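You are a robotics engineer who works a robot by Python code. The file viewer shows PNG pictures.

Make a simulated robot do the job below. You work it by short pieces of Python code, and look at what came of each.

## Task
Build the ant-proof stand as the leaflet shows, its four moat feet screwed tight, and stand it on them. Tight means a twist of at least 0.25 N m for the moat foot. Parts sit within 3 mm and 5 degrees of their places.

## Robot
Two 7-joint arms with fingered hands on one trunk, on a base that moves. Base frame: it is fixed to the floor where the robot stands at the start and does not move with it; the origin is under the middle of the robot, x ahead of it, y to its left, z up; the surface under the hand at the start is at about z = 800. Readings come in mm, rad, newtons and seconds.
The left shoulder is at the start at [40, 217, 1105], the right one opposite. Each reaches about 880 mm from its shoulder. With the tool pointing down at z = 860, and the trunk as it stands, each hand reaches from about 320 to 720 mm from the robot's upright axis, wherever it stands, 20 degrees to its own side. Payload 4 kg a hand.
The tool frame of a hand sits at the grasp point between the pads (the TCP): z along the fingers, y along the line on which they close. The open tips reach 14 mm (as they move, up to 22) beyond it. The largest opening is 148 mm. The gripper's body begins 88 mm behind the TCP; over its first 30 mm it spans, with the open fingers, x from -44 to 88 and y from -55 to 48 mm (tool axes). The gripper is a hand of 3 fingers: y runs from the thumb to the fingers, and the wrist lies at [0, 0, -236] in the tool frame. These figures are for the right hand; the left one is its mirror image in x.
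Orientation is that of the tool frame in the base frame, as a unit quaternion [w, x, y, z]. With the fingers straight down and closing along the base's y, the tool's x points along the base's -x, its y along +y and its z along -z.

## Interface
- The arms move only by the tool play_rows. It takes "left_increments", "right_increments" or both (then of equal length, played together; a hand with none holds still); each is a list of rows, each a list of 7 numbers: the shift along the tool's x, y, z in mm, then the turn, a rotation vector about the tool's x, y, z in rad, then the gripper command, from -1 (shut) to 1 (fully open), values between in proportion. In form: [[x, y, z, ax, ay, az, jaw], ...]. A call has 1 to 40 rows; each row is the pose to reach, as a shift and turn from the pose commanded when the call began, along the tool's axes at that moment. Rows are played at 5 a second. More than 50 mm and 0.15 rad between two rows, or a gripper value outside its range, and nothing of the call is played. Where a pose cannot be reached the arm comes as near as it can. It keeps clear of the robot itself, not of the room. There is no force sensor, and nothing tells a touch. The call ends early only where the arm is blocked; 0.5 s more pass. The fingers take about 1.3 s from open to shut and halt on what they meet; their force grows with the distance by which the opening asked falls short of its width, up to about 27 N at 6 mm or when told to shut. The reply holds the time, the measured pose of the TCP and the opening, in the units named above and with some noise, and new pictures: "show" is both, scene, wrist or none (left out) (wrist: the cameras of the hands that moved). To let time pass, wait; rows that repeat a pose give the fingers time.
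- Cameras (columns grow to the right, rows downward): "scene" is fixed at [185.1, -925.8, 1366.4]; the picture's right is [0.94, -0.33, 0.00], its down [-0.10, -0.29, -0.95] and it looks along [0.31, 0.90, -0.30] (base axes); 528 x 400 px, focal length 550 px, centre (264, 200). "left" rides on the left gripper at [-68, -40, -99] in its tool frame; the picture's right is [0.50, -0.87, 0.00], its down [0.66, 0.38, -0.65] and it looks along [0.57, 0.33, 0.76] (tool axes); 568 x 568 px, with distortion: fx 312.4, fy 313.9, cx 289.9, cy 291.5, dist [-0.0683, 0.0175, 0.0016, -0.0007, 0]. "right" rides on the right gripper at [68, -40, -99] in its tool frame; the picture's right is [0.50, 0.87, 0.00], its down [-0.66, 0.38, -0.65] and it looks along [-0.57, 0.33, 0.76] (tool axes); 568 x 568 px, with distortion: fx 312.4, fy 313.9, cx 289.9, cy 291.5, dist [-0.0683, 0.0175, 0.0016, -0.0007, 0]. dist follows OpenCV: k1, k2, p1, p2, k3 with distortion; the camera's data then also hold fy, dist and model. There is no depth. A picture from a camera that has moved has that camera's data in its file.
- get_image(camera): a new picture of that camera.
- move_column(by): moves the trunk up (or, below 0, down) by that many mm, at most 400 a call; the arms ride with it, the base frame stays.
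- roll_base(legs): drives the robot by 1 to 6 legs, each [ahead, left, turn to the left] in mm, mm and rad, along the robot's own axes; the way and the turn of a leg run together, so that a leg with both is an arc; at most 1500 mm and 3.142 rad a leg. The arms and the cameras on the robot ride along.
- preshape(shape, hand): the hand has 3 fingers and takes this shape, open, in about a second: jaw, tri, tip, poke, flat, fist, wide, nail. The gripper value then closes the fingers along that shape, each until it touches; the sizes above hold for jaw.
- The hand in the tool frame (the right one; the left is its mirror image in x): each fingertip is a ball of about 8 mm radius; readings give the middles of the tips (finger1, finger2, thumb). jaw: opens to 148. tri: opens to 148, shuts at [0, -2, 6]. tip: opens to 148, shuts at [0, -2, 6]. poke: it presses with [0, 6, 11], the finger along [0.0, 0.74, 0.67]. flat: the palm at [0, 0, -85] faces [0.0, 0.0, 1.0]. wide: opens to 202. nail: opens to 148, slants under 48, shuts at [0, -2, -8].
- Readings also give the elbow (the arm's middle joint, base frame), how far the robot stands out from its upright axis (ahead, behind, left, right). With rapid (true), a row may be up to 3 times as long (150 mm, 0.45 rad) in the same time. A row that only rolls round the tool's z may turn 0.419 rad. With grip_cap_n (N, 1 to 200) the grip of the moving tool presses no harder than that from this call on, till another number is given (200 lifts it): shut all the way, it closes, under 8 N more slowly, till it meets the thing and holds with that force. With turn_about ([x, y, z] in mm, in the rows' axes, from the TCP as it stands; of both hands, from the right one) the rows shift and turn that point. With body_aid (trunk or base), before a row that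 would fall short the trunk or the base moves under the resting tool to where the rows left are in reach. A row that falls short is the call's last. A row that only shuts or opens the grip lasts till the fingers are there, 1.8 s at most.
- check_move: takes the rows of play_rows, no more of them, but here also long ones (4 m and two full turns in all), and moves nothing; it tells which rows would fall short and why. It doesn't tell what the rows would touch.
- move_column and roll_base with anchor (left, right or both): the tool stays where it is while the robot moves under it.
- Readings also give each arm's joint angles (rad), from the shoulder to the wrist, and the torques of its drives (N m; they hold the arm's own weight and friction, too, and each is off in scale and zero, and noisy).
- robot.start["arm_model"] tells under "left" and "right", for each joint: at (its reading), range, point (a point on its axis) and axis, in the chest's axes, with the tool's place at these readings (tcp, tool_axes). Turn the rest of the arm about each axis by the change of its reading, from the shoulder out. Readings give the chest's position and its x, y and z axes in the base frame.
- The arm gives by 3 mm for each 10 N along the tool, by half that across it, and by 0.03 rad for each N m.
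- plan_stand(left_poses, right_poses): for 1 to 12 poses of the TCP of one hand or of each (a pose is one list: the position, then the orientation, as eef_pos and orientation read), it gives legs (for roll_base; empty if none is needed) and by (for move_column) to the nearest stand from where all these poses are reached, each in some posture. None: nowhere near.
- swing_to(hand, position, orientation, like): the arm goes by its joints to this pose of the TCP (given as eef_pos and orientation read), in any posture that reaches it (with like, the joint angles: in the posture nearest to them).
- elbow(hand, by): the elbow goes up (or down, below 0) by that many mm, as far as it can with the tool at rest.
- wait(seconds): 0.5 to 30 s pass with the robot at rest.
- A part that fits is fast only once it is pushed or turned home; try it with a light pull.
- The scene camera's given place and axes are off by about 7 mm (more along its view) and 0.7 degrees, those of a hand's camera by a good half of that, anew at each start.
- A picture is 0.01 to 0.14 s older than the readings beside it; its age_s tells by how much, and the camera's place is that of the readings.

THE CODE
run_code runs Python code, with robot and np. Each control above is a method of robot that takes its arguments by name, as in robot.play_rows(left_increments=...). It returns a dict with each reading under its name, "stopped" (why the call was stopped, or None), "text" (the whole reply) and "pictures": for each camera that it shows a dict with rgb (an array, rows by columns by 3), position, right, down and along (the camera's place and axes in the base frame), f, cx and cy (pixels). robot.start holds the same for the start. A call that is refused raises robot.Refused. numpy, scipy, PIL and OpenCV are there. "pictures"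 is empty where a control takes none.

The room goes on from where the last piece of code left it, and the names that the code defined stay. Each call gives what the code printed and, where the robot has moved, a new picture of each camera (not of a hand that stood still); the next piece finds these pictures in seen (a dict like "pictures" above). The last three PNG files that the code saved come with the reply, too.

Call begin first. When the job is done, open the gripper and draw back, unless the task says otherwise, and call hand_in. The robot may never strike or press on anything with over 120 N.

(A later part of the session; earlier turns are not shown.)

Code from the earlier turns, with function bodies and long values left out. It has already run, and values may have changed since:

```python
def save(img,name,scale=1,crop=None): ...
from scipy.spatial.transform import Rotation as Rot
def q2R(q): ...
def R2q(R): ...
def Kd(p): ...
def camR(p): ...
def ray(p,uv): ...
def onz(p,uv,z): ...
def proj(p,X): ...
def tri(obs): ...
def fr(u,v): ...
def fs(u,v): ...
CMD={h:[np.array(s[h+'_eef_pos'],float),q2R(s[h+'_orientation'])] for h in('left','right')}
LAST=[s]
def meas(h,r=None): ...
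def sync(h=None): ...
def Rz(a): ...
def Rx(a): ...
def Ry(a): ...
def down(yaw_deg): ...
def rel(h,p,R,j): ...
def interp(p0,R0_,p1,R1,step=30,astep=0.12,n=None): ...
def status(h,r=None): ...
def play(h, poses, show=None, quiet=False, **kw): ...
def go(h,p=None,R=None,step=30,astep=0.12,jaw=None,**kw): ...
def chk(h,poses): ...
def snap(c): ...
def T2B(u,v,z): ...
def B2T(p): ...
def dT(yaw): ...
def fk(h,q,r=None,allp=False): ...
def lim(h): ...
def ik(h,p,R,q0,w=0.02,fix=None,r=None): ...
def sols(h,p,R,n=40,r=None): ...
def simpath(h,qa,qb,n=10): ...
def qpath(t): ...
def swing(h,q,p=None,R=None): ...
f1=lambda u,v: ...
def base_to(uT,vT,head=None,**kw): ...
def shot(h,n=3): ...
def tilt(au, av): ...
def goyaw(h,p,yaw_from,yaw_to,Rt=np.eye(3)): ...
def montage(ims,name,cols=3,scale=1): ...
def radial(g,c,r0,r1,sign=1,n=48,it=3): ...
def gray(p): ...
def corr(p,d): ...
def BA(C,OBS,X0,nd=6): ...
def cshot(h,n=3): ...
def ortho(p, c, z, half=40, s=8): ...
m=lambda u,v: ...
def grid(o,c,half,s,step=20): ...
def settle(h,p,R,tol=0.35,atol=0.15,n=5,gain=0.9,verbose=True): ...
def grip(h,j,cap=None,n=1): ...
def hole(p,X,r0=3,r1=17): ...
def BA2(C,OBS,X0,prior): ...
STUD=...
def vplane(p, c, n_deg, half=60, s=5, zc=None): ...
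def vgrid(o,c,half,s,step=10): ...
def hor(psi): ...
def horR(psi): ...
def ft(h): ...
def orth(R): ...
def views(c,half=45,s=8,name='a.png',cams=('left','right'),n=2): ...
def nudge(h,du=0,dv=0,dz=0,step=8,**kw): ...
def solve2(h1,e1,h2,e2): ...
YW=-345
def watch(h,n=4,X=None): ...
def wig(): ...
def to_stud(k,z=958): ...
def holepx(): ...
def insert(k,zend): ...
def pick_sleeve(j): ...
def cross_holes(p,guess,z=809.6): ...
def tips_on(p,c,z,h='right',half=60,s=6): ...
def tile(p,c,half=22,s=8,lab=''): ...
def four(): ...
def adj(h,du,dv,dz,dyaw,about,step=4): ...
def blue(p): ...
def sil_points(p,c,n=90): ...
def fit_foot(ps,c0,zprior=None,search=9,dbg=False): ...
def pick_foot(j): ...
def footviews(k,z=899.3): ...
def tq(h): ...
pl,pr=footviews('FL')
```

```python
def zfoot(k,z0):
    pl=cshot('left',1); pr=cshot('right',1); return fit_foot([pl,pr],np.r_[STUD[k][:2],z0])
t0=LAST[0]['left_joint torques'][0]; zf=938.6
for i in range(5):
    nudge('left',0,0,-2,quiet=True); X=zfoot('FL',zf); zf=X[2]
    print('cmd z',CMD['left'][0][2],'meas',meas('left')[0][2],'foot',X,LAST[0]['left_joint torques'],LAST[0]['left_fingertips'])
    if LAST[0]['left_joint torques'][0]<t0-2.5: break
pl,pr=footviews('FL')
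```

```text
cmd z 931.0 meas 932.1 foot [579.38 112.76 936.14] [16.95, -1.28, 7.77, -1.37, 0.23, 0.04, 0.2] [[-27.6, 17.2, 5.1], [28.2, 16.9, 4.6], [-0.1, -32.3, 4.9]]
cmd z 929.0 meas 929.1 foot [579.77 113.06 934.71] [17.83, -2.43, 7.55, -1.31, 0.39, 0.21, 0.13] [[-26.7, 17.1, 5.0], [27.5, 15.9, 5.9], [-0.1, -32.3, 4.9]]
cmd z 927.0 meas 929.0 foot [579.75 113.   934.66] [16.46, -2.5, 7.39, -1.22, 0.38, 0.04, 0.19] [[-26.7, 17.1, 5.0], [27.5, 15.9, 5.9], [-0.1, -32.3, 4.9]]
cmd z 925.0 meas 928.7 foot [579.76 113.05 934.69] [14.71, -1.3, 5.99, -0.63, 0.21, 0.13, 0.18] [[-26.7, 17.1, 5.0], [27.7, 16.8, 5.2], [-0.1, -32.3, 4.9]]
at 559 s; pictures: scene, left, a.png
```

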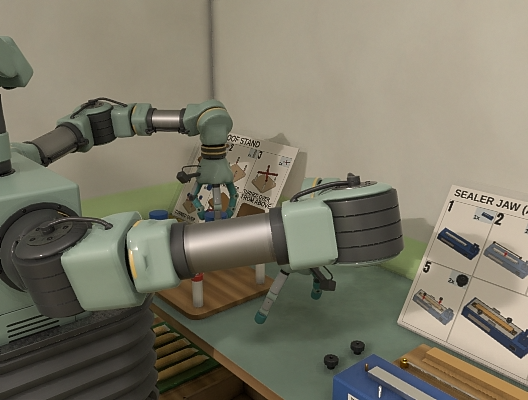

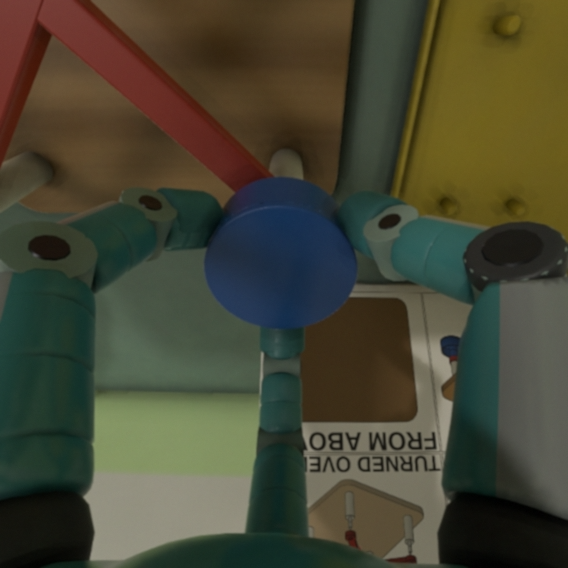

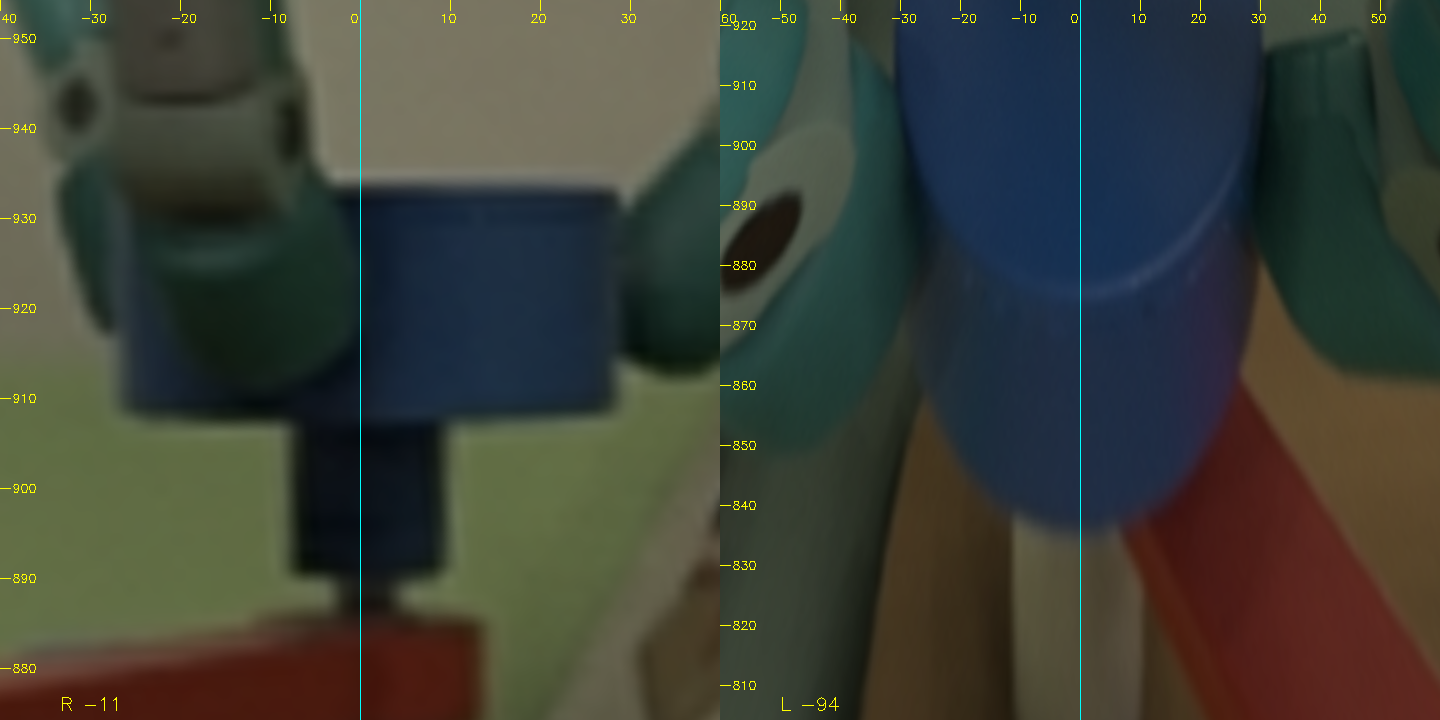

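```python
YAW=[-150.0]
def turn(dyaw,dz=0,rate=0.2,h='left'):
    p0,R0_=CMD[h]; n=int(np.ceil(abs(np.radians(dyaw))/rate))
    ps=[(p0+np.array([0,0,dz*i/n]),Rz(np.radians(dyaw)*i/n)@R0_) for i in range(1,n+1)]
    # rows are rotation vectors from the start pose: keep each call under half a turn
    m_=max(1,int(2.9/ (abs(np.radians(dyaw))/n)))
    for i in range(0,n,m_):
        r=play(h,ps[i:i+m_],quiet=True)
        if r['stopped']: break
    YAW[0]+=dyaw; return r
def log(k,z0):
    X=zfoot(k,z0); r=LAST[0]; pm,Rm=meas('left'); e=np.degrees(Rot.from_matrix(Rm@CMD['left'][1].T).as_rotvec())
    print('yaw %.0f q7 %.2f'%(YAW[0],r['left_joint angles'][6]),'foot',X,'err',B2T(pm-CMD['left'][0]),'yawerr %.2f'%e[2],'tq',r['left_joint torques'][0],r['left_joint torques'][6],'tips',np.array(r['left_fingertips']).round(0).tolist()); return X
nudge('left',0,0,1.5,quiet=True)
for i in range(5):
    turn(-60,-0.2); X=log('FL',zf); zf=X[2]
pl,pr=footviews('FL')
```

```text
yaw -210 q7 1.33 foot [580.57 114.09 934.46] err [-0.12 -1.72  2.3 ] yawerr 0.10 tq 16.34 0.06 tips [[-27.0, 15.0, 5.0], [28.0, 16.0, 5.0], [-0.0, -32.0, 5.0]]
yaw -270 q7 0.30 foot [581.96 113.09 934.16] err [-0.17 -2.13  1.1 ] yawerr 0.14 tq 15.29 0.08 tips [[-28.0, 16.0, 5.0], [28.0, 17.0, 5.0], [-0.0, -32.0, 5.0]]
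yaw -330 q7 -0.73 foot [581.29 111.89 932.75] err [-0.13 -2.57  1.  ] yawerr -0.01 tq 15.25 0.05 tips [[-28.0, 16.0, 5.0], [27.0, 16.0, 5.0], [-0.0, -32.0, 5.0]]
yaw -390 q7 -1.77 foot [581.26 110.91 933.84] err [ 0.72 -2.05  2.8 ] yawerr -0.02 tq 15.55 0.0 tips [[-29.0, 17.0, 5.0], [28.0, 17.0, 5.0], [-0.0, -32.0, 5.0]]
yaw -450 q7 -2.82 foot [580.71 111.22 933.41] err [ 0.29 -1.77  2.7 ] yawerr 0.05 tq 15.25 0.1 tips [[-29.0, 17.0, 5.0], [28.0, 17.0, 5.0], [-0.0, -32.0, 5.0]]
at 568 s; pictures: scene, left, a.png
```

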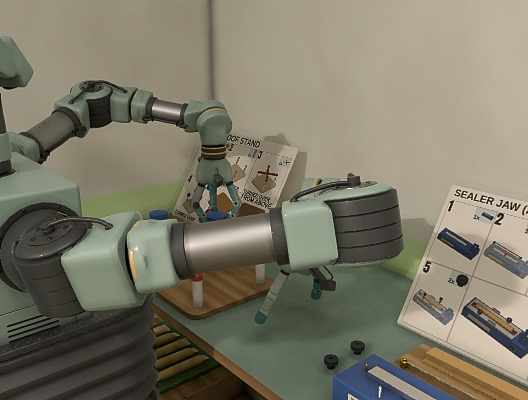

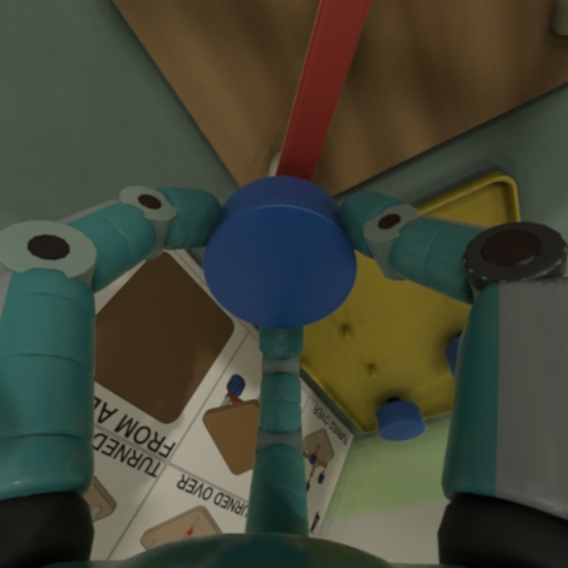

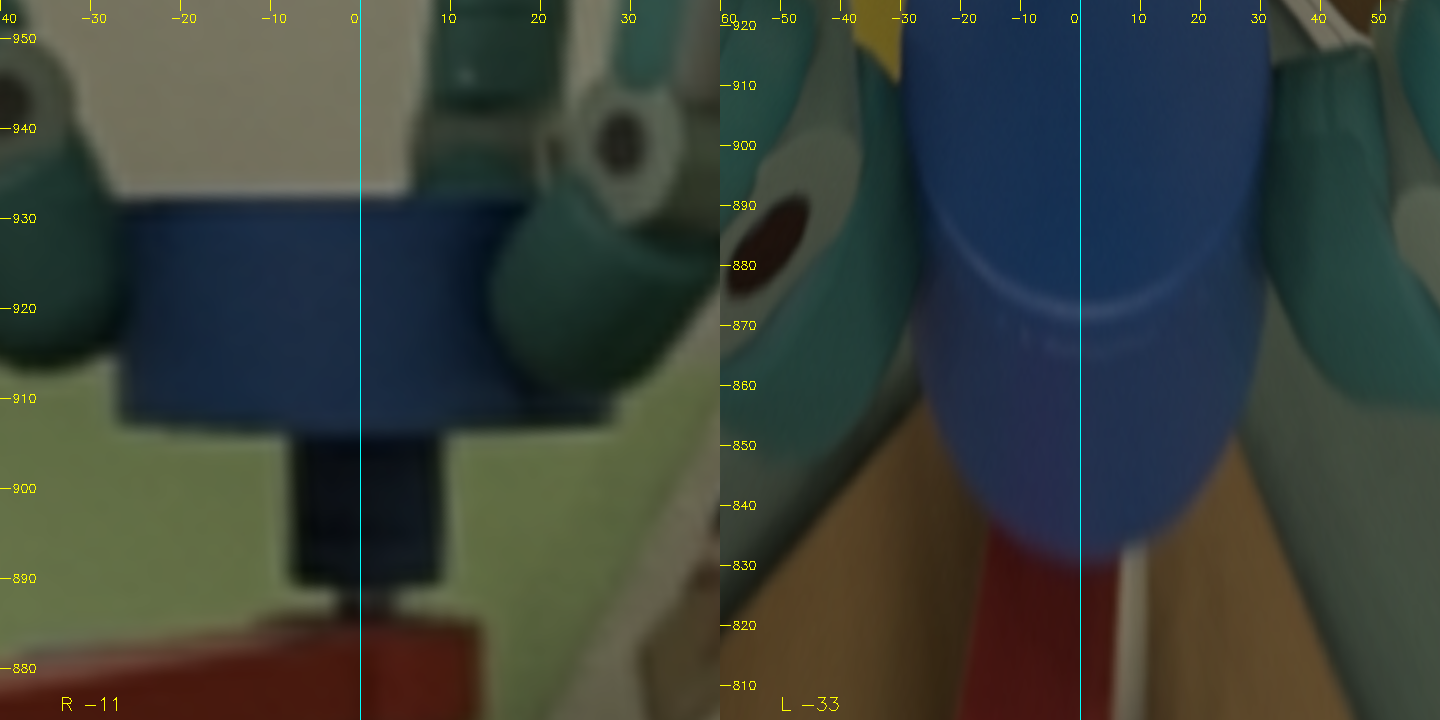

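```python
def rewind(k,zf,q7_target=2.75):
    grip('left',-0.08)
    d=np.degrees(q7_target-LAST[0]['left_joint angles'][6])
    turn(d,0,rate=0.35)
    # centre on the foot, grip with the tips at the cup's middle
    X=zfoot(k,zf); pm=B2T(meas('left')[0]); e=np.r_[X[:2]-pm[:2],X[2]-6.5-pm[2]]
    if np.linalg.norm(e)>0.8 and np.linalg.norm(e)<8: nudge('left',*e,quiet=True)
    grip('left',-0.35); print('rewound; foot',X,'moved',e,'q7',LAST[0]['left_joint angles'][6],'elbow',B2T(LAST[0]['left_elbow']))
    STUD[k][:2]=X[:2]
    return X[2]
zf=rewind('FL',zf); log('FL',zf)
for i in range(4):
    turn(-80,-0.35); X=log('FL',zf); zf=X[2]
zf=rewind('FL',zf); log('FL',zf)
for i in range(8):
    turn(-40,-0.17); X=log('FL',zf); zf=X[2]
    if LAST[0]['left_joint torques'][6]<-0.15: break
pl,pr=footviews('FL')
```

```text
left grip 66.6 [[-35.7, 20.7, 5.8], [35.6, 20.7, 5.0], [0.3, -42.2, 5.1]]
left grip 51.7 [[-29.4, 17.4, 4.8], [29.8, 16.2, 6.1], [-0.6, -32.5, 4.6]]
rewound; foot [579.83 112.5  932.96] moved [-0.77 -0.19  1.46] q7 2.676 elbow [ 376.02  310.63 1152.6 ]
yaw -131 q7 2.68 foot [579.03 111.75 932.89] err [-0.12 -2.41 -0.16] yawerr 0.07 tq 17.92 0.11 tips [[-29.0, 17.0, 5.0], [30.0, 16.0, 6.0], [-1.0, -32.0, 5.0]]
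yaw -211 q7 1.32 foot [578.91 113.56 934.22] err [-1.81 -0.68  0.79] yawerr 0.04 tq 18.44 0.04 tips [[-29.0, 16.0, 5.0], [29.0, 16.0, 6.0], [-1.0, -32.0, 5.0]]
yaw -291 q7 -0.06 foot [579.65 114.11 932.18] err [-1.68 -1.16  0.84] yawerr -0.06 tq 18.57 0.09 tips [[-29.0, 17.0, 5.0], [29.0, 16.0, 6.0], [-1.0, -32.0, 5.0]]
yaw -371 q7 -1.45 foot [577.33 111.17 931.43] err [-2.24 -0.94 -0.81] yawerr -0.46 tq 18.08 0.05 tips [[-29.0, 16.0, 5.0], [28.0, 16.0, 6.0], [-1.0, -32.0, 5.0]]
yaw -451 q7 -2.84 foot [578.45 113.58 931.71] err [-1.35 -0.32 -0.56] yawerr -0.03 tq 18.58 0.08 tips [[-29.0, 16.0, 5.0], [28.0, 16.0, 6.0], [-1.0, -32.0, 5.0]]
left grip 67.7 [[-36.0, 19.6, 5.8], [36.2, 20.9, 6.1], [-0.2, -41.4, 5.4]]
left grip 52.1 [[-28.1, 17.1, 4.8], [29.5, 17.2, 5.0], [-0.1, -30.8, 5.1]]
rewound; foot [577.37 113.61 930.99] moved [-1.59  0.71 -0.01] q7 2.691 elbow [ 374.36  315.46 1149.9 ]
yaw -131 q7 2.69 foot [577.79 113.69 932.2 ] err [-2.28 -0.9  -2.25] yawerr -0.21 tq 19.26 0.23 tips [[-28.0, 17.0, 5.0], [30.0, 17.0, 5.0], [-0.0, -31.0, 5.0]]
yaw -171 q7 2.01 foot [576.33 113.22 931.47] err [-0.74 -1.07 -0.18] yawerr -0.10 tq 20.1 0.06 tips [[-28.0, 17.0, 5.0], [30.0, 15.0, 6.0], [-0.0, -31.0, 5.0]]
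yaw -211 q7 1.33 foot [576.85 114.73 931.98] err [-1.95 -1.14 -0.51] yawerr 0.10 tq 19.88 0.04 tips [[-28.0, 16.0, 6.0], [30.0, 16.0, 4.0], [-0.0, -31.0, 5.0]]
yaw -251 q7 0.64 foot [576.8  114.86 932.17] err [-1.95 -1.14 -0.64] yawerr -0.06 tq 19.7 0.13 tips [[-29.0, 15.0, 5.0], [30.0, 16.0, 4.0], [-0.0, -31.0, 5.0]]
yaw -291 q7 -0.05 foot [577.3  113.76 931.13] err [-1.85 -1.71 -0.67] yawerr -0.10 tq 20.17 -0.01 tips [[-28.0, 15.0, 5.0], [30.0, 16.0, 4.0], [-0.0, -31.0, 5.0]]
yaw -331 q7 -0.74 foot [575.89 113.73 931.8 ] err [-0.85 -1.35  0.5 ] yawerr -0.21 tq 20.53 0.01 tips [[-28.0, 15.0, 5.0], [30.0, 16.0, 4.0], [-0.0, -31.0, 5.0]]
yaw -371 q7 -1.43 foot [577.76 113.08 931.67] err [-1.06 -1.06  0.67] yawerr -0.05 tq 20.38 0.05 tips [[-28.0, 15.0, 5.0], [30.0, 16.0, 4.0], [-0.0, -31.0, 5.0]]
yaw -411 q7 -2.12 foot [577.73 113.43 931.86] err [-1.08 -0.83  0.54] yawerr -0.06 tq 19.99 0.03 tips [[-28.0, 15.0, 5.0], [30.0, 16.0, 4.0], [-0.0, -31.0, 5.0]]
yaw -451 q7 -2.82 foot [577.82 114.67 931.04] err [-2.07 -1.73 -0.69] yawerr 0.10 tq 19.94 0.05 tips [[-28.0, 15.0, 5.0], [30.0, 16.0, 4.0], [-0.0, -31.0, 5.0]]
at 605 s; pictures: scene, left, a.png
```

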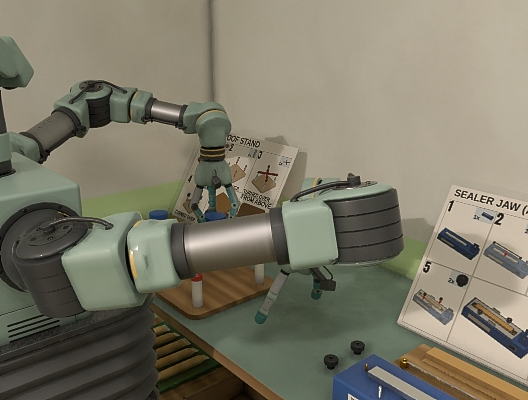

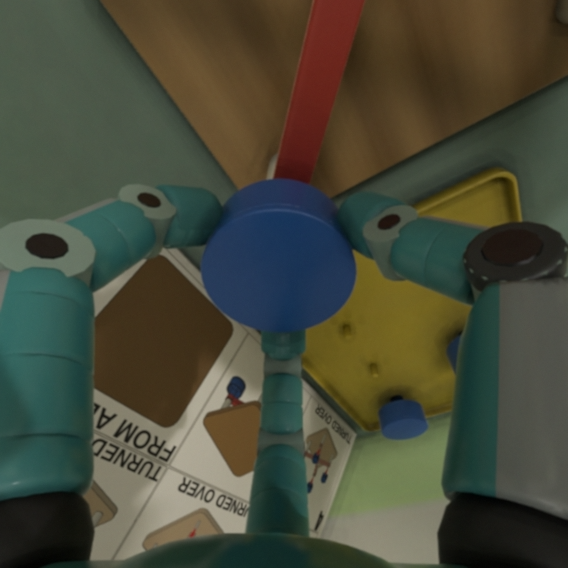

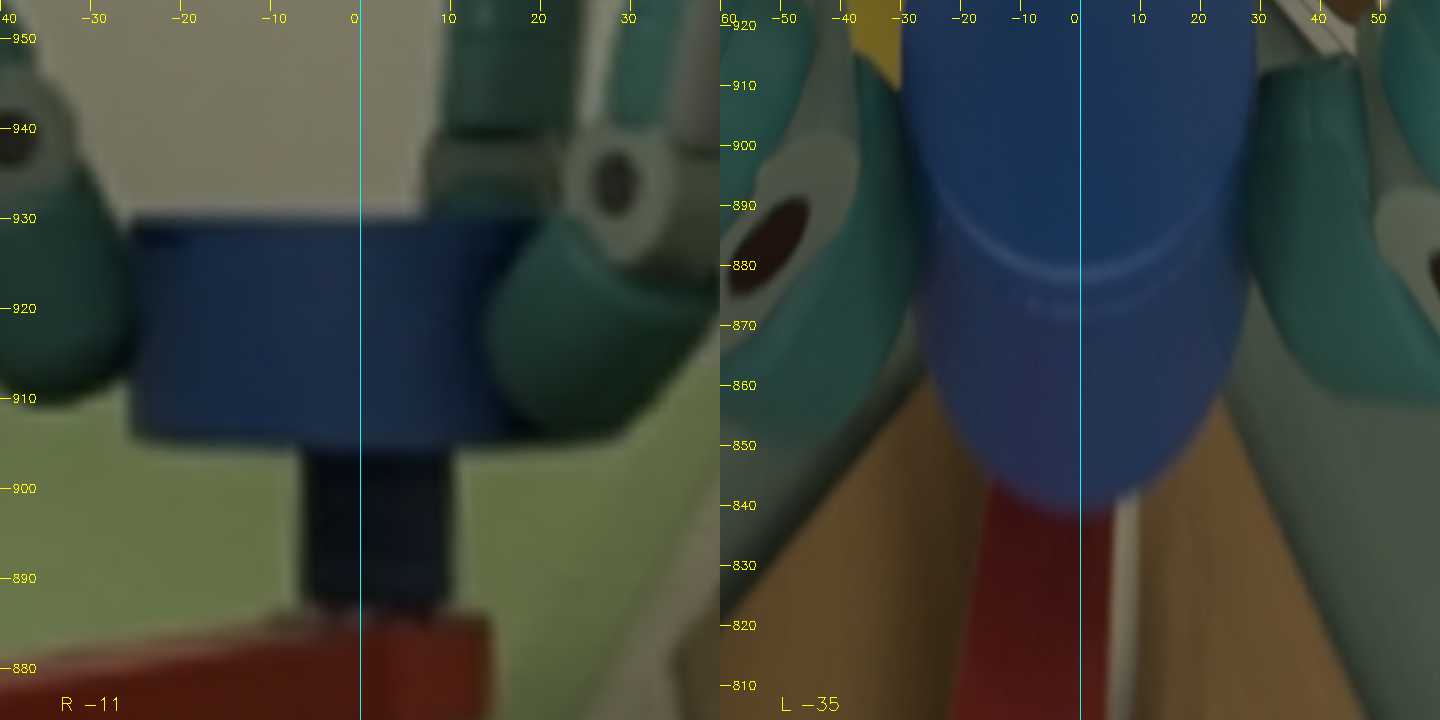

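```python
def legs_px():
    # picture columns of the two right legs in the side camera, as mm along the table
    p=cshot('right',1); out=[]
    for k in('NR','FR'):
        o=vplane(p,np.r_[STUD[k][:2],845],0,25,4).astype(float); g=o[70:130,:,2].mean(0); w=np.clip(g-np.percentile(g,20),0,None); w=(w>0.45*w.max())
        idx=np.where(w)[0]; out.append(STUD[k][0]+((idx[0]+idx[-1])/2-99.5)/4)
    return np.array(out)
def tq7(n=4):
    v=[]
    for i in range(n):
        r=robot.wait(seconds=0.5); LAST[0]=r; v.append(r['left_joint torques'][6])
    return v
def rundown(k,step,n,thr=-0.13):
    l0=legs_px()
    for i in range(n):
        if LAST[0]['left_joint angles'][6]-np.radians(step)<-2.9: print('end of stroke'); return False
        turn(-step,-1.25*step/360); r=LAST[0]; l=legs_px(); e=np.degrees(Rot.from_matrix(meas('left')[1]@CMD['left'][1].T).as_rotvec())[2]
        print('yaw %.0f q7 %.2f tq %.2f yawerr %.2f'%(YAW[0],r['left_joint angles'][6],r['left_joint torques'][6],e),'legs',l-l0,np.array(r['left_fingertips']).round(0).tolist())
        if r['left_joint torques'][6]<thr or np.abs(l-l0).min()>4: return True
    return False
zf=rewind('FL',930.5); print(legs_px())
turn(-100,-0.35); rundown('FL',10,25)
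pl,pr=footviews('FL')
```

```text
left grip 67.8 [[-35.6, 20.3, 4.6], [36.4, 20.8, 6.0], [-0.8, -42.2, 6.2]]
left grip 51.8 [[-28.4, 16.5, 5.2], [27.4, 16.3, 5.1], [0.4, -31.0, 4.6]]
rewound; foot [577.03 115.24 930.92] moved [0.57 2.43 1.22] q7 2.667 elbow [ 374.28  312.49 1153.5 ]
[399.5 579.1]
yaw -242 q7 0.79 tq 0.02 yawerr 0.10 legs [0.   0.12] [[-28.0, 16.0, 5.0], [27.0, 16.0, 6.0], [0.0, -31.0, 5.0]]
yaw -252 q7 0.62 tq 0.02 yawerr -0.08 legs [-0.12  0.  ] [[-28.0, 16.0, 5.0], [27.0, 16.0, 6.0], [0.0, -31.0, 5.0]]
yaw -262 q7 0.46 tq 0.01 yawerr 0.23 legs [0.38 0.  ] [[-28.0, 16.0, 5.0], [27.0, 16.0, 4.0], [0.0, -31.0, 5.0]]
yaw -272 q7 0.27 tq 0.03 yawerr -0.14 legs [0.25 0.25] [[-28.0, 16.0, 5.0], [27.0, 16.0, 4.0], [0.0, -31.0, 5.0]]
yaw -282 q7 0.11 tq 0.05 yawerr 0.30 legs [0.5  0.25] [[-28.0, 16.0, 5.0], [28.0, 16.0, 5.0], [0.0, -31.0, 5.0]]
yaw -292 q7 -0.07 tq 0.05 yawerr -0.00 legs [0.38 0.38] [[-28.0, 16.0, 5.0], [28.0, 16.0, 5.0], [0.0, -31.0, 5.0]]
yaw -302 q7 -0.24 tq 0.04 yawerr -0.06 legs [0.62 0.5 ] [[-28.0, 16.0, 5.0], [29.0, 16.0, 6.0], [0.0, -31.0, 5.0]]
yaw -312 q7 -0.41 tq 0.07 yawerr 0.12 legs [0.75 0.5 ] [[-28.0, 16.0, 5.0], [29.0, 16.0, 6.0], [0.0, -31.0, 5.0]]
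yaw -322 q7 -0.59 tq 0.01 yawerr -0.18 legs [1.12 0.75] [[-28.0, 16.0, 5.0], [29.0, 16.0, 6.0], [0.0, -31.0, 5.0]]
yaw -332 q7 -0.76 tq 0.16 yawerr 0.13 legs [1.12 1.  ] [[-28.0, 16.0, 5.0], [29.0, 16.0, 6.0], [0.0, -31.0, 5.0]]
yaw -342 q7 -0.94 tq 0.00 yawerr -0.11 legs [1.25 1.25] [[-28.0, 16.0, 5.0], [29.0, 16.0, 6.0], [0.0, -31.0, 5.0]]
yaw -352 q7 -1.10 tq -0.01 yawerr 0.14 legs [1.25 1.25] [[-28.0, 16.0, 5.0], [29.0, 16.0, 6.0], [0.0, -31.0, 5.0]]
yaw -362 q7 -1.28 tq 0.02 yawerr 0.07 legs [1.38 1.5 ] [[-28.0, 16.0, 5.0], [29.0, 16.0, 6.0], [0.0, -31.0, 5.0]]
yaw -372 q7 -1.46 tq 0.11 yawerr -0.23 legs [1.25 1.38] [[-28.0, 16.0, 5.0], [29.0, 16.0, 6.0], [0.0, -31.0, 5.0]]
yaw -382 q7 -1.62 tq 0.00 yawerr 0.14 legs [1.25 1.62] [[-28.0, 16.0, 5.0], [29.0, 16.0, 6.0], [0.0, -31.0, 5.0]]
yaw -392 q7 -1.80 tq 0.05 yawerr -0.18 legs [1.38 1.5 ] [[-28.0, 16.0, 5.0], [29.0, 16.0, 6.0], [0.0, -31.0, 5.0]]
yaw -402 q7 -1.98 tq 0.00 yawerr -0.13 legs [1.25 1.62] [[-28.0, 16.0, 5.0], [29.0, 16.0, 6.0], [0.0, -31.0, 5.0]]
yaw -412 q7 -2.15 tq 0.01 yawerr 0.11 legs [1.25 1.75] [[-28.0, 16.0, 5.0], [29.0, 16.0, 6.0], [0.0, -31.0, 5.0]]
yaw -422 q7 -2.32 tq 0.00 yawerr -0.12 legs [1.25 1.62] [[-28.0, 16.0, 5.0], [29.0, 16.0, 6.0], [0.0, -31.0, 5.0]]
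yaw -432 q7 -2.49 tq 0.03 yawerr 0.17 legs [1.38 1.88] [[-28.0, 16.0, 5.0], [29.0, 16.0, 6.0], [0.0, -31.0, 5.0]]
yaw -442 q7 -2.67 tq 0.02 yawerr -0.18 legs [1.38 1.88] [[-28.0, 16.0, 5.0], [29.0, 16.0, 6.0], [0.0, -31.0, 5.0]]
yaw -452 q7 -2.84 tq 0.05 yawerr 0.12 legs [1.38 1.88] [[-28.0, 16.0, 5.0], [29.0, 16.0, 6.0], [0.0, -31.0, 5.0]]
end of stroke
at 636 s; pictures: scene, left, a.png
```

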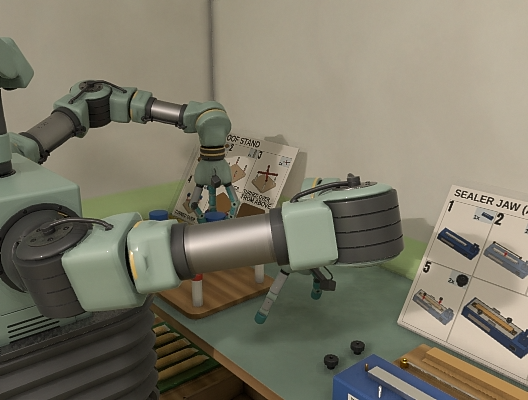

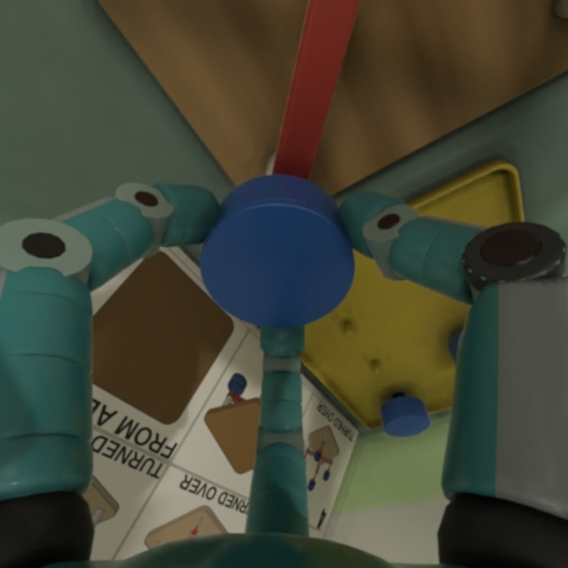

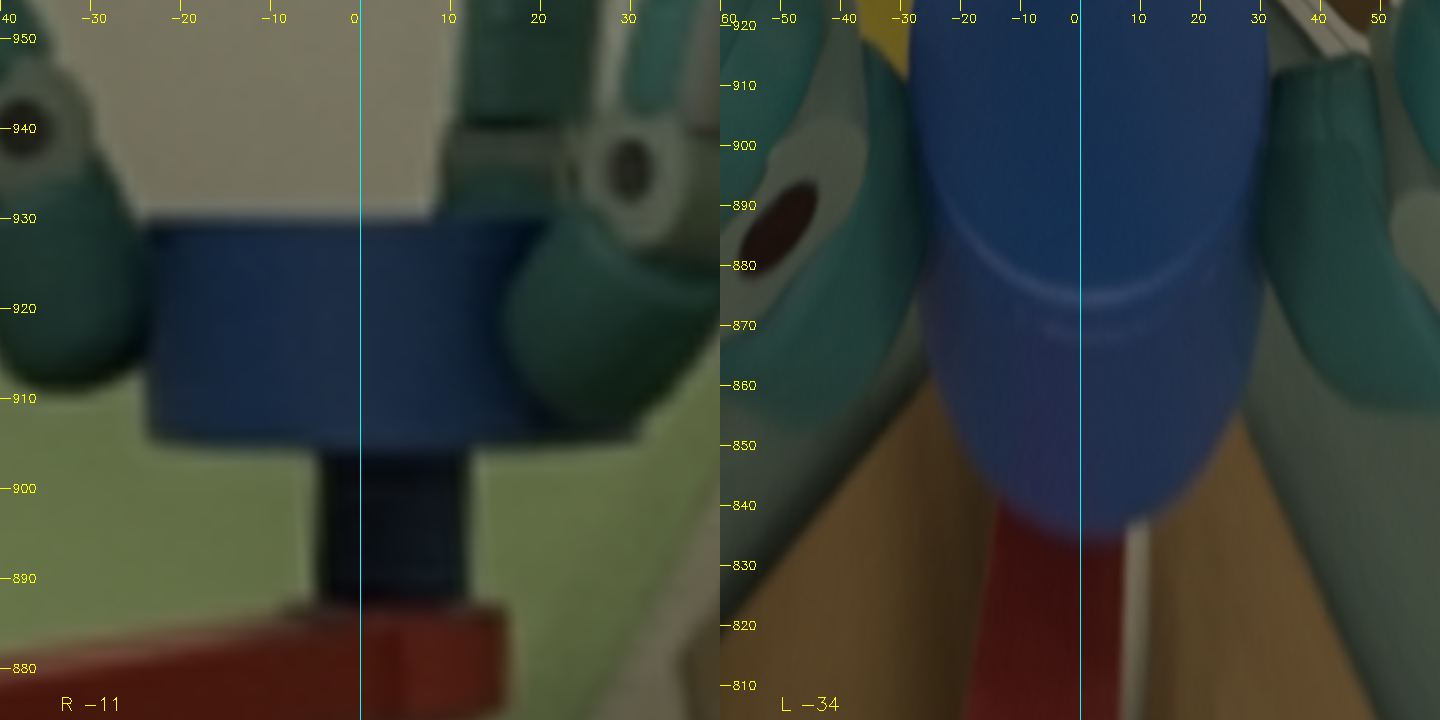

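```python
zf=rewind('FL',929.5); nudge('left',0,0,-2.5,quiet=True); tq('left')
rundown('FL',8,40)
pl,pr=footviews('FL')
```

```text
left grip 68.4 [[-37.2, 20.9, 6.4], [37.4, 21.6, 5.8], [0.5, -40.6, 4.8]]
left grip 51.2 [[-30.9, 16.9, 6.6], [27.5, 15.5, 5.0], [-0.4, -32.4, 4.9]]
rewound; foot [579.9  116.29 929.72] moved [ 2.22  1.16 -0.58] q7 2.67 elbow [ 376.33  309.76 1154.8 ]
  torques [16.43, -1.85, 6.85, -1.13, 0.29, -0.02, 0.08]
yaw -139 q7 2.54 tq 0.05 yawerr -0.10 legs [ 0.   -0.25] [[-30.0, 18.0, 5.0], [28.0, 16.0, 5.0], [-0.0, -32.0, 5.0]]
yaw -147 q7 2.40 tq 0.04 yawerr 0.04 legs [ 0.   -0.12] [[-30.0, 18.0, 5.0], [28.0, 16.0, 5.0], [-0.0, -32.0, 5.0]]
yaw -155 q7 2.27 tq 0.11 yawerr 0.05 legs [ 0.   -0.12] [[-30.0, 18.0, 5.0], [28.0, 16.0, 5.0], [-0.0, -32.0, 5.0]]
yaw -163 q7 2.13 tq 0.03 yawerr 0.07 legs [0. 0.] [[-30.0, 18.0, 5.0], [28.0, 16.0, 5.0], [-0.0, -32.0, 5.0]]
yaw -171 q7 2.00 tq 0.04 yawerr 0.05 legs [0. 0.] [[-30.0, 18.0, 5.0], [28.0, 17.0, 5.0], [-0.0, -32.0, 5.0]]
yaw -179 q7 1.86 tq 0.08 yawerr -0.07 legs [-0.12  0.  ] [[-30.0, 18.0, 5.0], [28.0, 17.0, 5.0], [-0.0, -32.0, 5.0]]
yaw -187 q7 1.73 tq 0.06 yawerr 0.04 legs [-0.12 -0.12] [[-29.0, 18.0, 4.0], [28.0, 17.0, 5.0], [-0.0, -32.0, 5.0]]
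yaw -195 q7 1.58 tq 0.10 yawerr -0.01 legs [ 0.   -0.12] [[-29.0, 18.0, 4.0], [28.0, 17.0, 5.0], [-0.0, -32.0, 5.0]]
yaw -203 q7 1.45 tq 0.05 yawerr -0.03 legs [-0.12 -0.12] [[-29.0, 18.0, 4.0], [28.0, 17.0, 5.0], [-0.0, -32.0, 5.0]]
yaw -211 q7 1.31 tq 0.05 yawerr 0.05 legs [-0.12 -0.12] [[-29.0, 16.0, 5.0], [28.0, 17.0, 5.0], [-0.0, -32.0, 5.0]]
yaw -219 q7 1.18 tq 0.08 yawerr -0.16 legs [-0.12 -0.25] [[-29.0, 16.0, 5.0], [28.0, 17.0, 5.0], [-0.0, -32.0, 5.0]]
yaw -227 q7 1.04 tq 0.00 yawerr 0.27 legs [-0.12 -0.38] [[-29.0, 16.0, 5.0], [28.0, 17.0, 5.0], [-0.0, -32.0, 5.0]]
yaw -235 q7 0.91 tq 0.05 yawerr 0.07 legs [ 0.  -0.5] [[-29.0, 16.0, 5.0], [28.0, 17.0, 5.0], [-0.0, -32.0, 5.0]]
yaw -243 q7 0.77 tq 0.04 yawerr 0.05 legs [-0.12 -0.5 ] [[-29.0, 16.0, 5.0], [28.0, 17.0, 5.0], [-0.0, -32.0, 5.0]]
yaw -251 q7 0.63 tq 0.05 yawerr 0.09 legs [-0.12 -0.88] [[-29.0, 16.0, 5.0], [28.0, 17.0, 5.0], [-0.0, -32.0, 5.0]]
yaw -259 q7 0.49 tq 0.02 yawerr 0.09 legs [-0.25 -1.12] [[-29.0, 16.0, 5.0], [28.0, 16.0, 6.0], [-0.0, -32.0, 5.0]]
yaw -267 q7 0.36 tq 0.05 yawerr -0.03 legs [-0.25 -1.12] [[-29.0, 18.0, 5.0], [28.0, 16.0, 6.0], [-0.0, -32.0, 5.0]]
yaw -275 q7 0.21 tq 0.09 yawerr -0.17 legs [-0.25 -1.12] [[-29.0, 18.0, 5.0], [28.0, 16.0, 6.0], [-0.0, -32.0, 5.0]]
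yaw -283 q7 0.07 tq 0.06 yawerr 0.01 legs [-0.25 -1.12] [[-29.0, 18.0, 5.0], [28.0, 16.0, 6.0], [-0.0, -32.0, 5.0]]
yaw -291 q7 -0.07 tq 0.02 yawerr -0.18 legs [-0.25 -1.12] [[-29.0, 19.0, 6.0], [28.0, 16.0, 6.0], [-0.0, -32.0, 5.0]]
yaw -299 q7 -0.20 tq 0.00 yawerr 0.28 legs [-0.38 -1.25] [[-30.0, 18.0, 5.0], [28.0, 16.0, 6.0], [-0.0, -32.0, 5.0]]
yaw -307 q7 -0.34 tq 0.01 yawerr 0.37 legs [-0.25 -1.12] [[-30.0, 18.0, 5.0], [28.0, 16.0, 6.0], [-0.0, -32.0, 5.0]]
yaw -315 q7 -0.48 tq 0.05 yawerr 0.06 legs [-0.25 -1.38] [[-30.0, 18.0, 5.0], [28.0, 16.0, 6.0], [-0.0, -31.0, 5.0]]
yaw -323 q7 -0.62 tq -0.01 yawerr 0.14 legs [-0.25 -1.25] [[-29.0, 18.0, 6.0], [29.0, 16.0, 5.0], [-0.0, -31.0, 5.0]]
yaw -331 q7 -0.76 tq -0.06 yawerr 0.20 legs [-0.12 -1.25] [[-29.0, 18.0, 6.0], [30.0, 17.0, 7.0], [-0.0, -32.0, 5.0]]
yaw -339 q7 -0.89 tq -0.08 yawerr 0.24 legs [-0.25 -1.38] [[-29.0, 18.0, 6.0], [29.0, 16.0, 7.0], [-0.0, -32.0, 5.0]]
yaw -347 q7 -1.03 tq -0.15 yawerr 0.48 legs [-0.25 -1.12] [[-29.0, 18.0, 5.0], [29.0, 16.0, 7.0], [-0.0, -32.0, 5.0]]
at 667 s; pictures: scene, left, a.png
```

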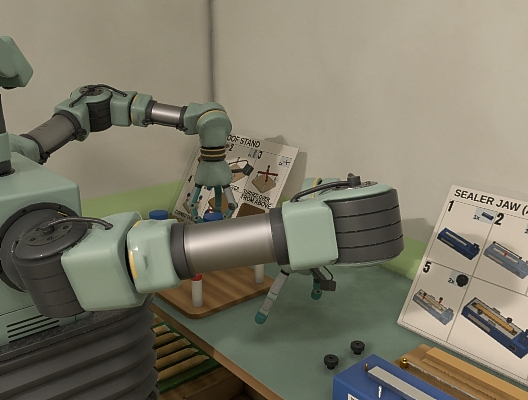

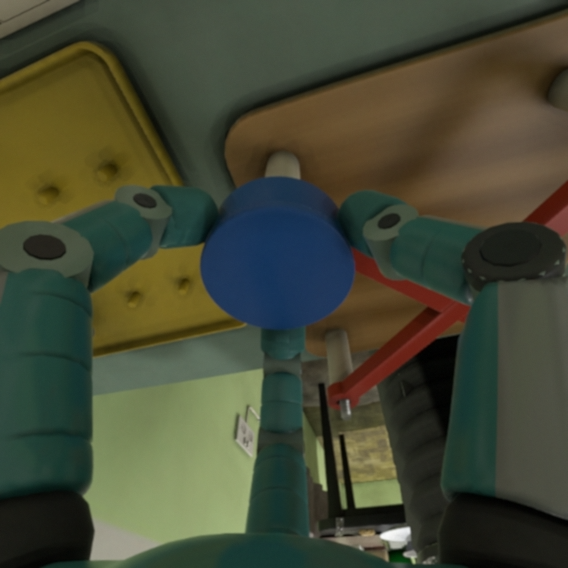

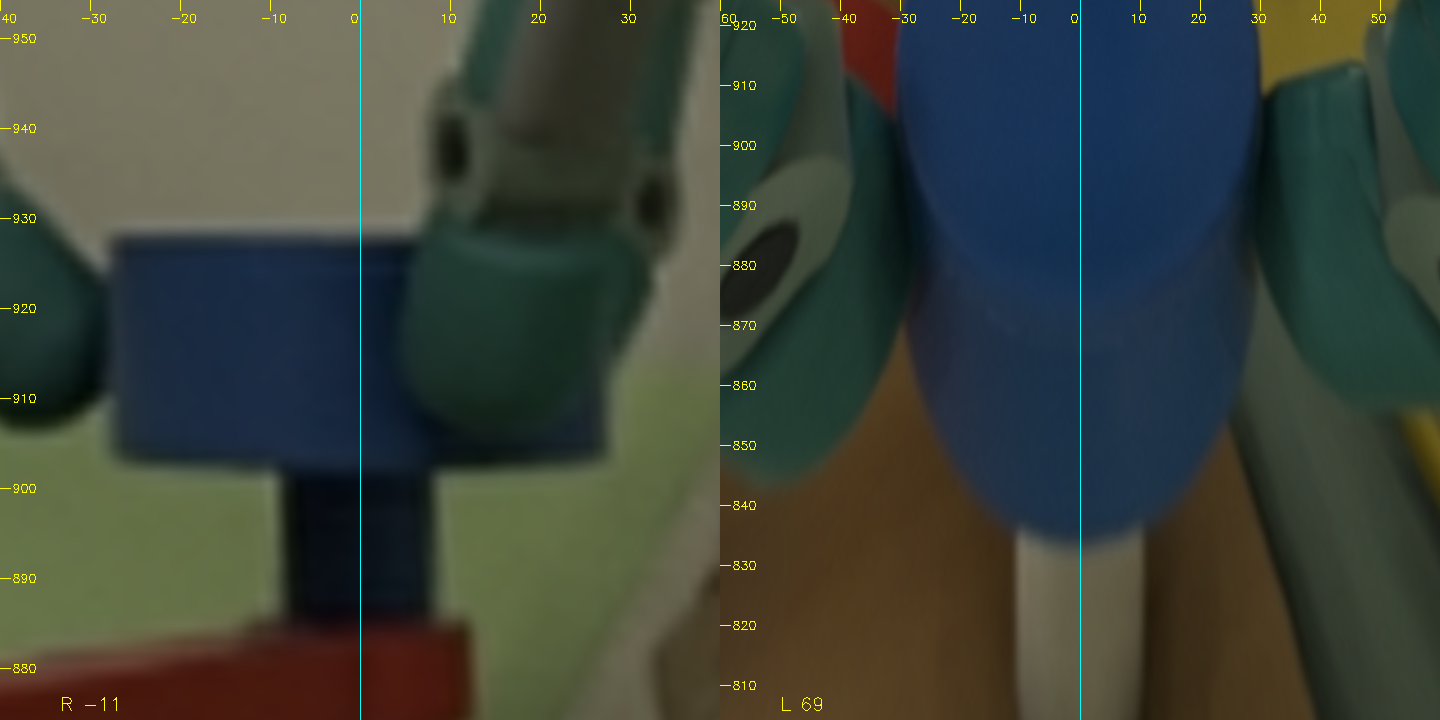

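```python
rundown('FL',4,12,thr=-0.42); print(tq7(3))
```

```text
yaw -351 q7 -1.10 tq -0.11 yawerr 0.27 legs [ 0.   -0.12] [[-29.0, 18.0, 5.0], [28.0, 16.0, 6.0], [-0.0, -32.0, 5.0]]
yaw -355 q7 -1.17 tq -0.13 yawerr 0.63 legs [-0.12  0.12] [[-29.0, 18.0, 5.0], [29.0, 17.0, 6.0], [-0.0, -32.0, 5.0]]
yaw -359 q7 -1.24 tq -0.16 yawerr 0.29 legs [-0.12  0.12] [[-29.0, 18.0, 5.0], [29.0, 17.0, 6.0], [-0.0, -32.0, 5.0]]
yaw -363 q7 -1.30 tq -0.22 yawerr 0.45 legs [-0.12 -0.12] [[-29.0, 18.0, 5.0], [29.0, 17.0, 6.0], [-1.0, -31.0, 4.0]]
yaw -367 q7 -1.38 tq -0.17 yawerr 0.62 legs [0.   0.12] [[-29.0, 18.0, 5.0], [28.0, 17.0, 7.0], [-0.0, -31.0, 5.0]]
yaw -371 q7 -1.44 tq -0.20 yawerr 0.70 legs [-0.12 -0.12] [[-29.0, 18.0, 5.0], [28.0, 17.0, 7.0], [-0.0, -31.0, 5.0]]
yaw -375 q7 -1.51 tq -0.24 yawerr 0.80 legs [ 0.   -0.12] [[-29.0, 18.0, 5.0], [28.0, 17.0, 7.0], [-0.0, -31.0, 5.0]]
yaw -379 q7 -1.58 tq -0.28 yawerr 0.32 legs [ 0.   -0.12] [[-29.0, 18.0, 5.0], [28.0, 17.0, 7.0], [-0.0, -31.0, 5.0]]
yaw -383 q7 -1.65 tq -0.24 yawerr 0.54 legs [ 0.   -0.12] [[-29.0, 18.0, 5.0], [28.0, 17.0, 7.0], [-0.0, -31.0, 5.0]]
yaw -387 q7 -1.72 tq -0.25 yawerr 0.76 legs [ 0.   -0.12] [[-29.0, 18.0, 5.0], [28.0, 16.0, 6.0], [0.0, -31.0, 6.0]]
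yaw -391 q7 -1.78 tq -0.30 yawerr 0.97 legs [ 0.12 -0.25] [[-29.0, 18.0, 5.0], [28.0, 16.0, 6.0], [0.0, -31.0, 6.0]]
yaw -395 q7 -1.85 tq -0.32 yawerr 0.70 legs [ 0.   -0.38] [[-29.0, 18.0, 5.0], [28.0, 17.0, 5.0], [0.0, -31.0, 6.0]]
[-0.33, -0.29, -0.3]
at 678 s; pictures: scene, left
```

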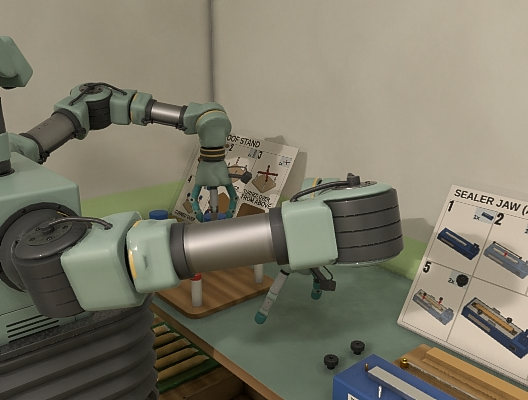

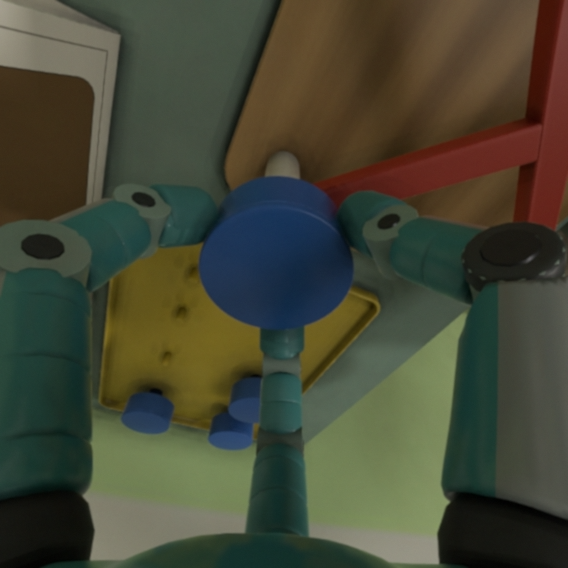

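```python
rundown('FL',5,5,thr=-0.45); print(tq7(4))
grip('left',-0.05); print(tq7(4))
pl,pr=footviews('FL'); print(fit_foot([pl,pr],np.r_[STUD['FL'][:2],929],dbg=True))
nudge('left',0,0,60,step=15)
```

```text
yaw -400 q7 -1.94 tq -0.38 yawerr 0.62 legs [ 0.   -0.12] [[-29.0, 18.0, 5.0], [28.0, 17.0, 5.0], [0.0, -31.0, 6.0]]
yaw -405 q7 -2.03 tq -0.42 yawerr 0.60 legs [ 0.   -0.25] [[-29.0, 18.0, 5.0], [28.0, 17.0, 5.0], [0.0, -31.0, 6.0]]
yaw -410 q7 -2.11 tq -0.43 yawerr 0.91 legs [ 0.12 -0.5 ] [[-29.0, 18.0, 5.0], [28.0, 17.0, 5.0], [0.0, -31.0, 6.0]]
yaw -415 q7 -2.20 tq -0.35 yawerr 0.68 legs [ 0.   -0.75] [[-30.0, 19.0, 5.0], [28.0, 17.0, 6.0], [0.0, -31.0, 6.0]]
yaw -420 q7 -2.29 tq -0.43 yawerr 0.72 legs [ 0.   -0.75] [[-30.0, 19.0, 6.0], [29.0, 16.0, 6.0], [0.0, -31.0, 6.0]]
[-0.35, -0.37, -0.43, -0.44]
left grip 69.9 [[-37.5, 22.2, 6.2], [37.0, 20.6, 6.3], [-0.6, -42.8, 6.5]]
[0.16, 0.17, 0.15, 0.11]
fit [581.53 116.15 927.75] n [99, 68] med 0.2642795976627908
[581.53 116.15 927.75]
left t 689.1 pos [498.3 319.6 981. ] err [-0.2  -1.63  0.8 ] rerr(deg) [ 0.15  0.07 -0.26] w 70.0 q [ 2.07  0.52 -2.01  1.41 -1.67  1.78 -2.4 ] stop None
at 689 s; pictures: scene, left, a.png
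```

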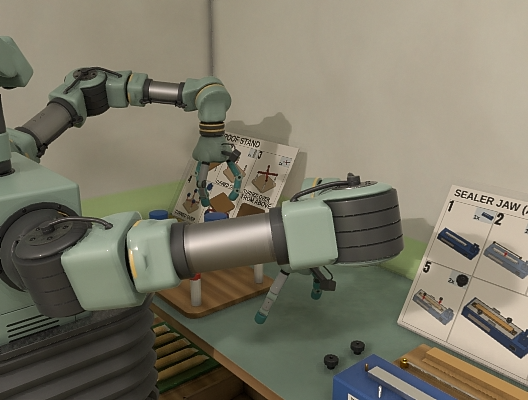

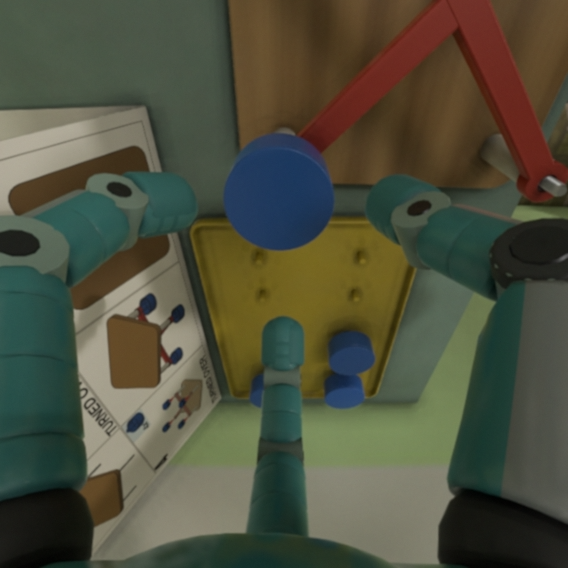

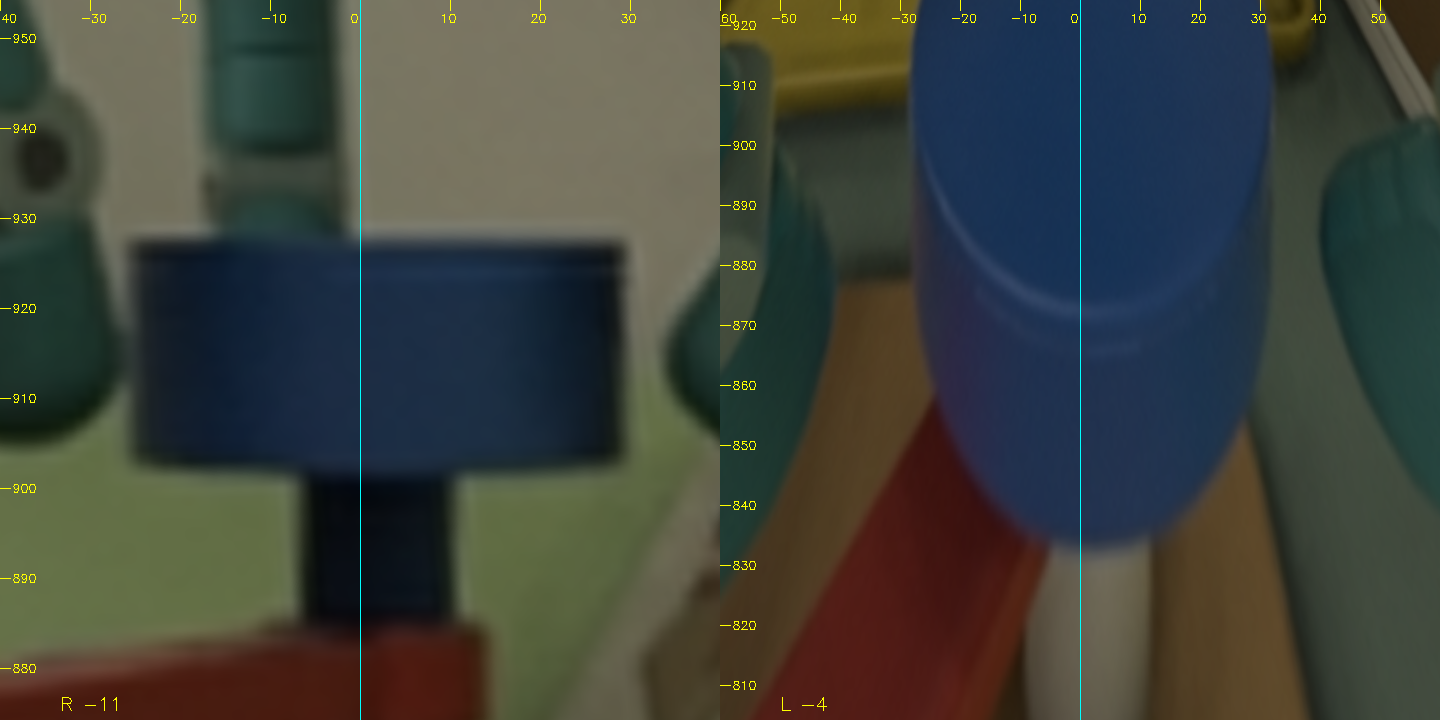

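```python
go('left',T2B(530,280,985),dT(YW))
if pick_foot(1):
    go('left',T2B(503,358,975),step=15); go('left',T2B(460,240,985),dT(-255),step=15,astep=0.1); print(B2T(LAST[0]['left_elbow']))
    go('left',T2B(STUD['NL'][0],STUD['NL'][1]+3,995),dT(-165),step=15,astep=0.1); ft('left'); YAW[0]=-165
    pl=cshot('left'); pr=cshot('right')
    montage([tile(pr,STUD['NL']+[0,0,40],60,6,'R'),tile(pl,STUD['NL']-[0,0,15],60,6,'L')],'b.png',cols=2)
```

```text
left t 691.8 pos [391.4 451.7 986.8] err [-0.69 -1.7   1.8 ] rerr(deg) [-0.44 -0.14 -0.19] w 70.0 q [ 2.18  0.89 -2.09  1.55 -1.8   1.89 -1.35] stop None
left t 693.5 pos [337.3 516.7 951. ] err [-1.    0.23  1.  ] rerr(deg) [ 0.04  0.25 -0.05] w 70.0 q [ 2.19  1.06 -2.16  1.57 -1.88  1.87 -1.49] stop None
left grip 70.0 [[-37.5, 22.2, 6.2], [37.0, 20.6, 6.3], [-0.6, -42.8, 6.5]]
left t 695.2 pos [339.3 516.1 885.8] err [-0.04 -1.84  0.8 ] rerr(deg) [ 0.04  0.25 -0.05] w 70.0 q [ 2.05  1.09 -2.16  1.61 -1.87  1.69 -1.38] stop None
[ 239.82  448.84 1162.  ]
fit [506.08 358.32 848.5 ] n [75] med 0.2922155725373378
offset [2.48 0.72]
left t 696.7 pos [341.9 518.6 844.7] err [ 0.52 -0.92  1.7 ] rerr(deg) [ 0.04  0.25 -0.05] w 70.0 q [ 1.95  1.09 -2.15  1.6  -1.87  1.59 -1.33] stop None
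[ 243.92  449.71 1142.7 ]
left grip 51.6 [[-26.2, 16.3, 5.5], [27.8, 16.9, 4.5], [-0.2, -32.3, 5.2]]
left t 700.1 pos [341.4 517.1 865.1] err [ 0.02 -2.42  0.1 ] rerr(deg) [ 0.04  0.25 -0.05] w 52.0 q [ 2.    1.09 -2.15  1.6  -1.88  1.65 -1.36] stop None
   w 52.0 [[-26.9, 14.8, 5.4], [28.4, 16.4, 5.2], [-0.2, -32.3, 5.2]]
left t 702.2 pos [338.  515.5 976.8] err [-0.6  -0.76  1.8 ] rerr(deg) [ 0.04  0.25 -0.05] w 52.0 q [ 2.26  1.04 -2.2   1.54 -1.86  1.91 -1.52] stop None
left t 706.1 pos [339.9 389.  986.3] err [-1.5 -1.7  1.3] rerr(deg) [-0.26  0.26 -0.2 ] w 52.0 q [ 2.17  0.99 -1.93  1.89 -1.87  1.97  0.46] stop None
[ 252.74  429.1  1204.7 ]
left t 710.6 pos [339.6 256.6 995.6] err [-0.58 -1.5   0.6 ] rerr(deg) [-0.04  0.11 -0.05] w 51.9 q [ 2.02  0.8  -1.63  2.11 -1.83  2.    2.49] stop None
   w 51.9 [[-26.6, 13.7, 5.4], [27.2, 14.6, 5.0], [0.1, -33.0, 4.5]]
at 711 s; pictures: scene, left, a.png, b.png
```

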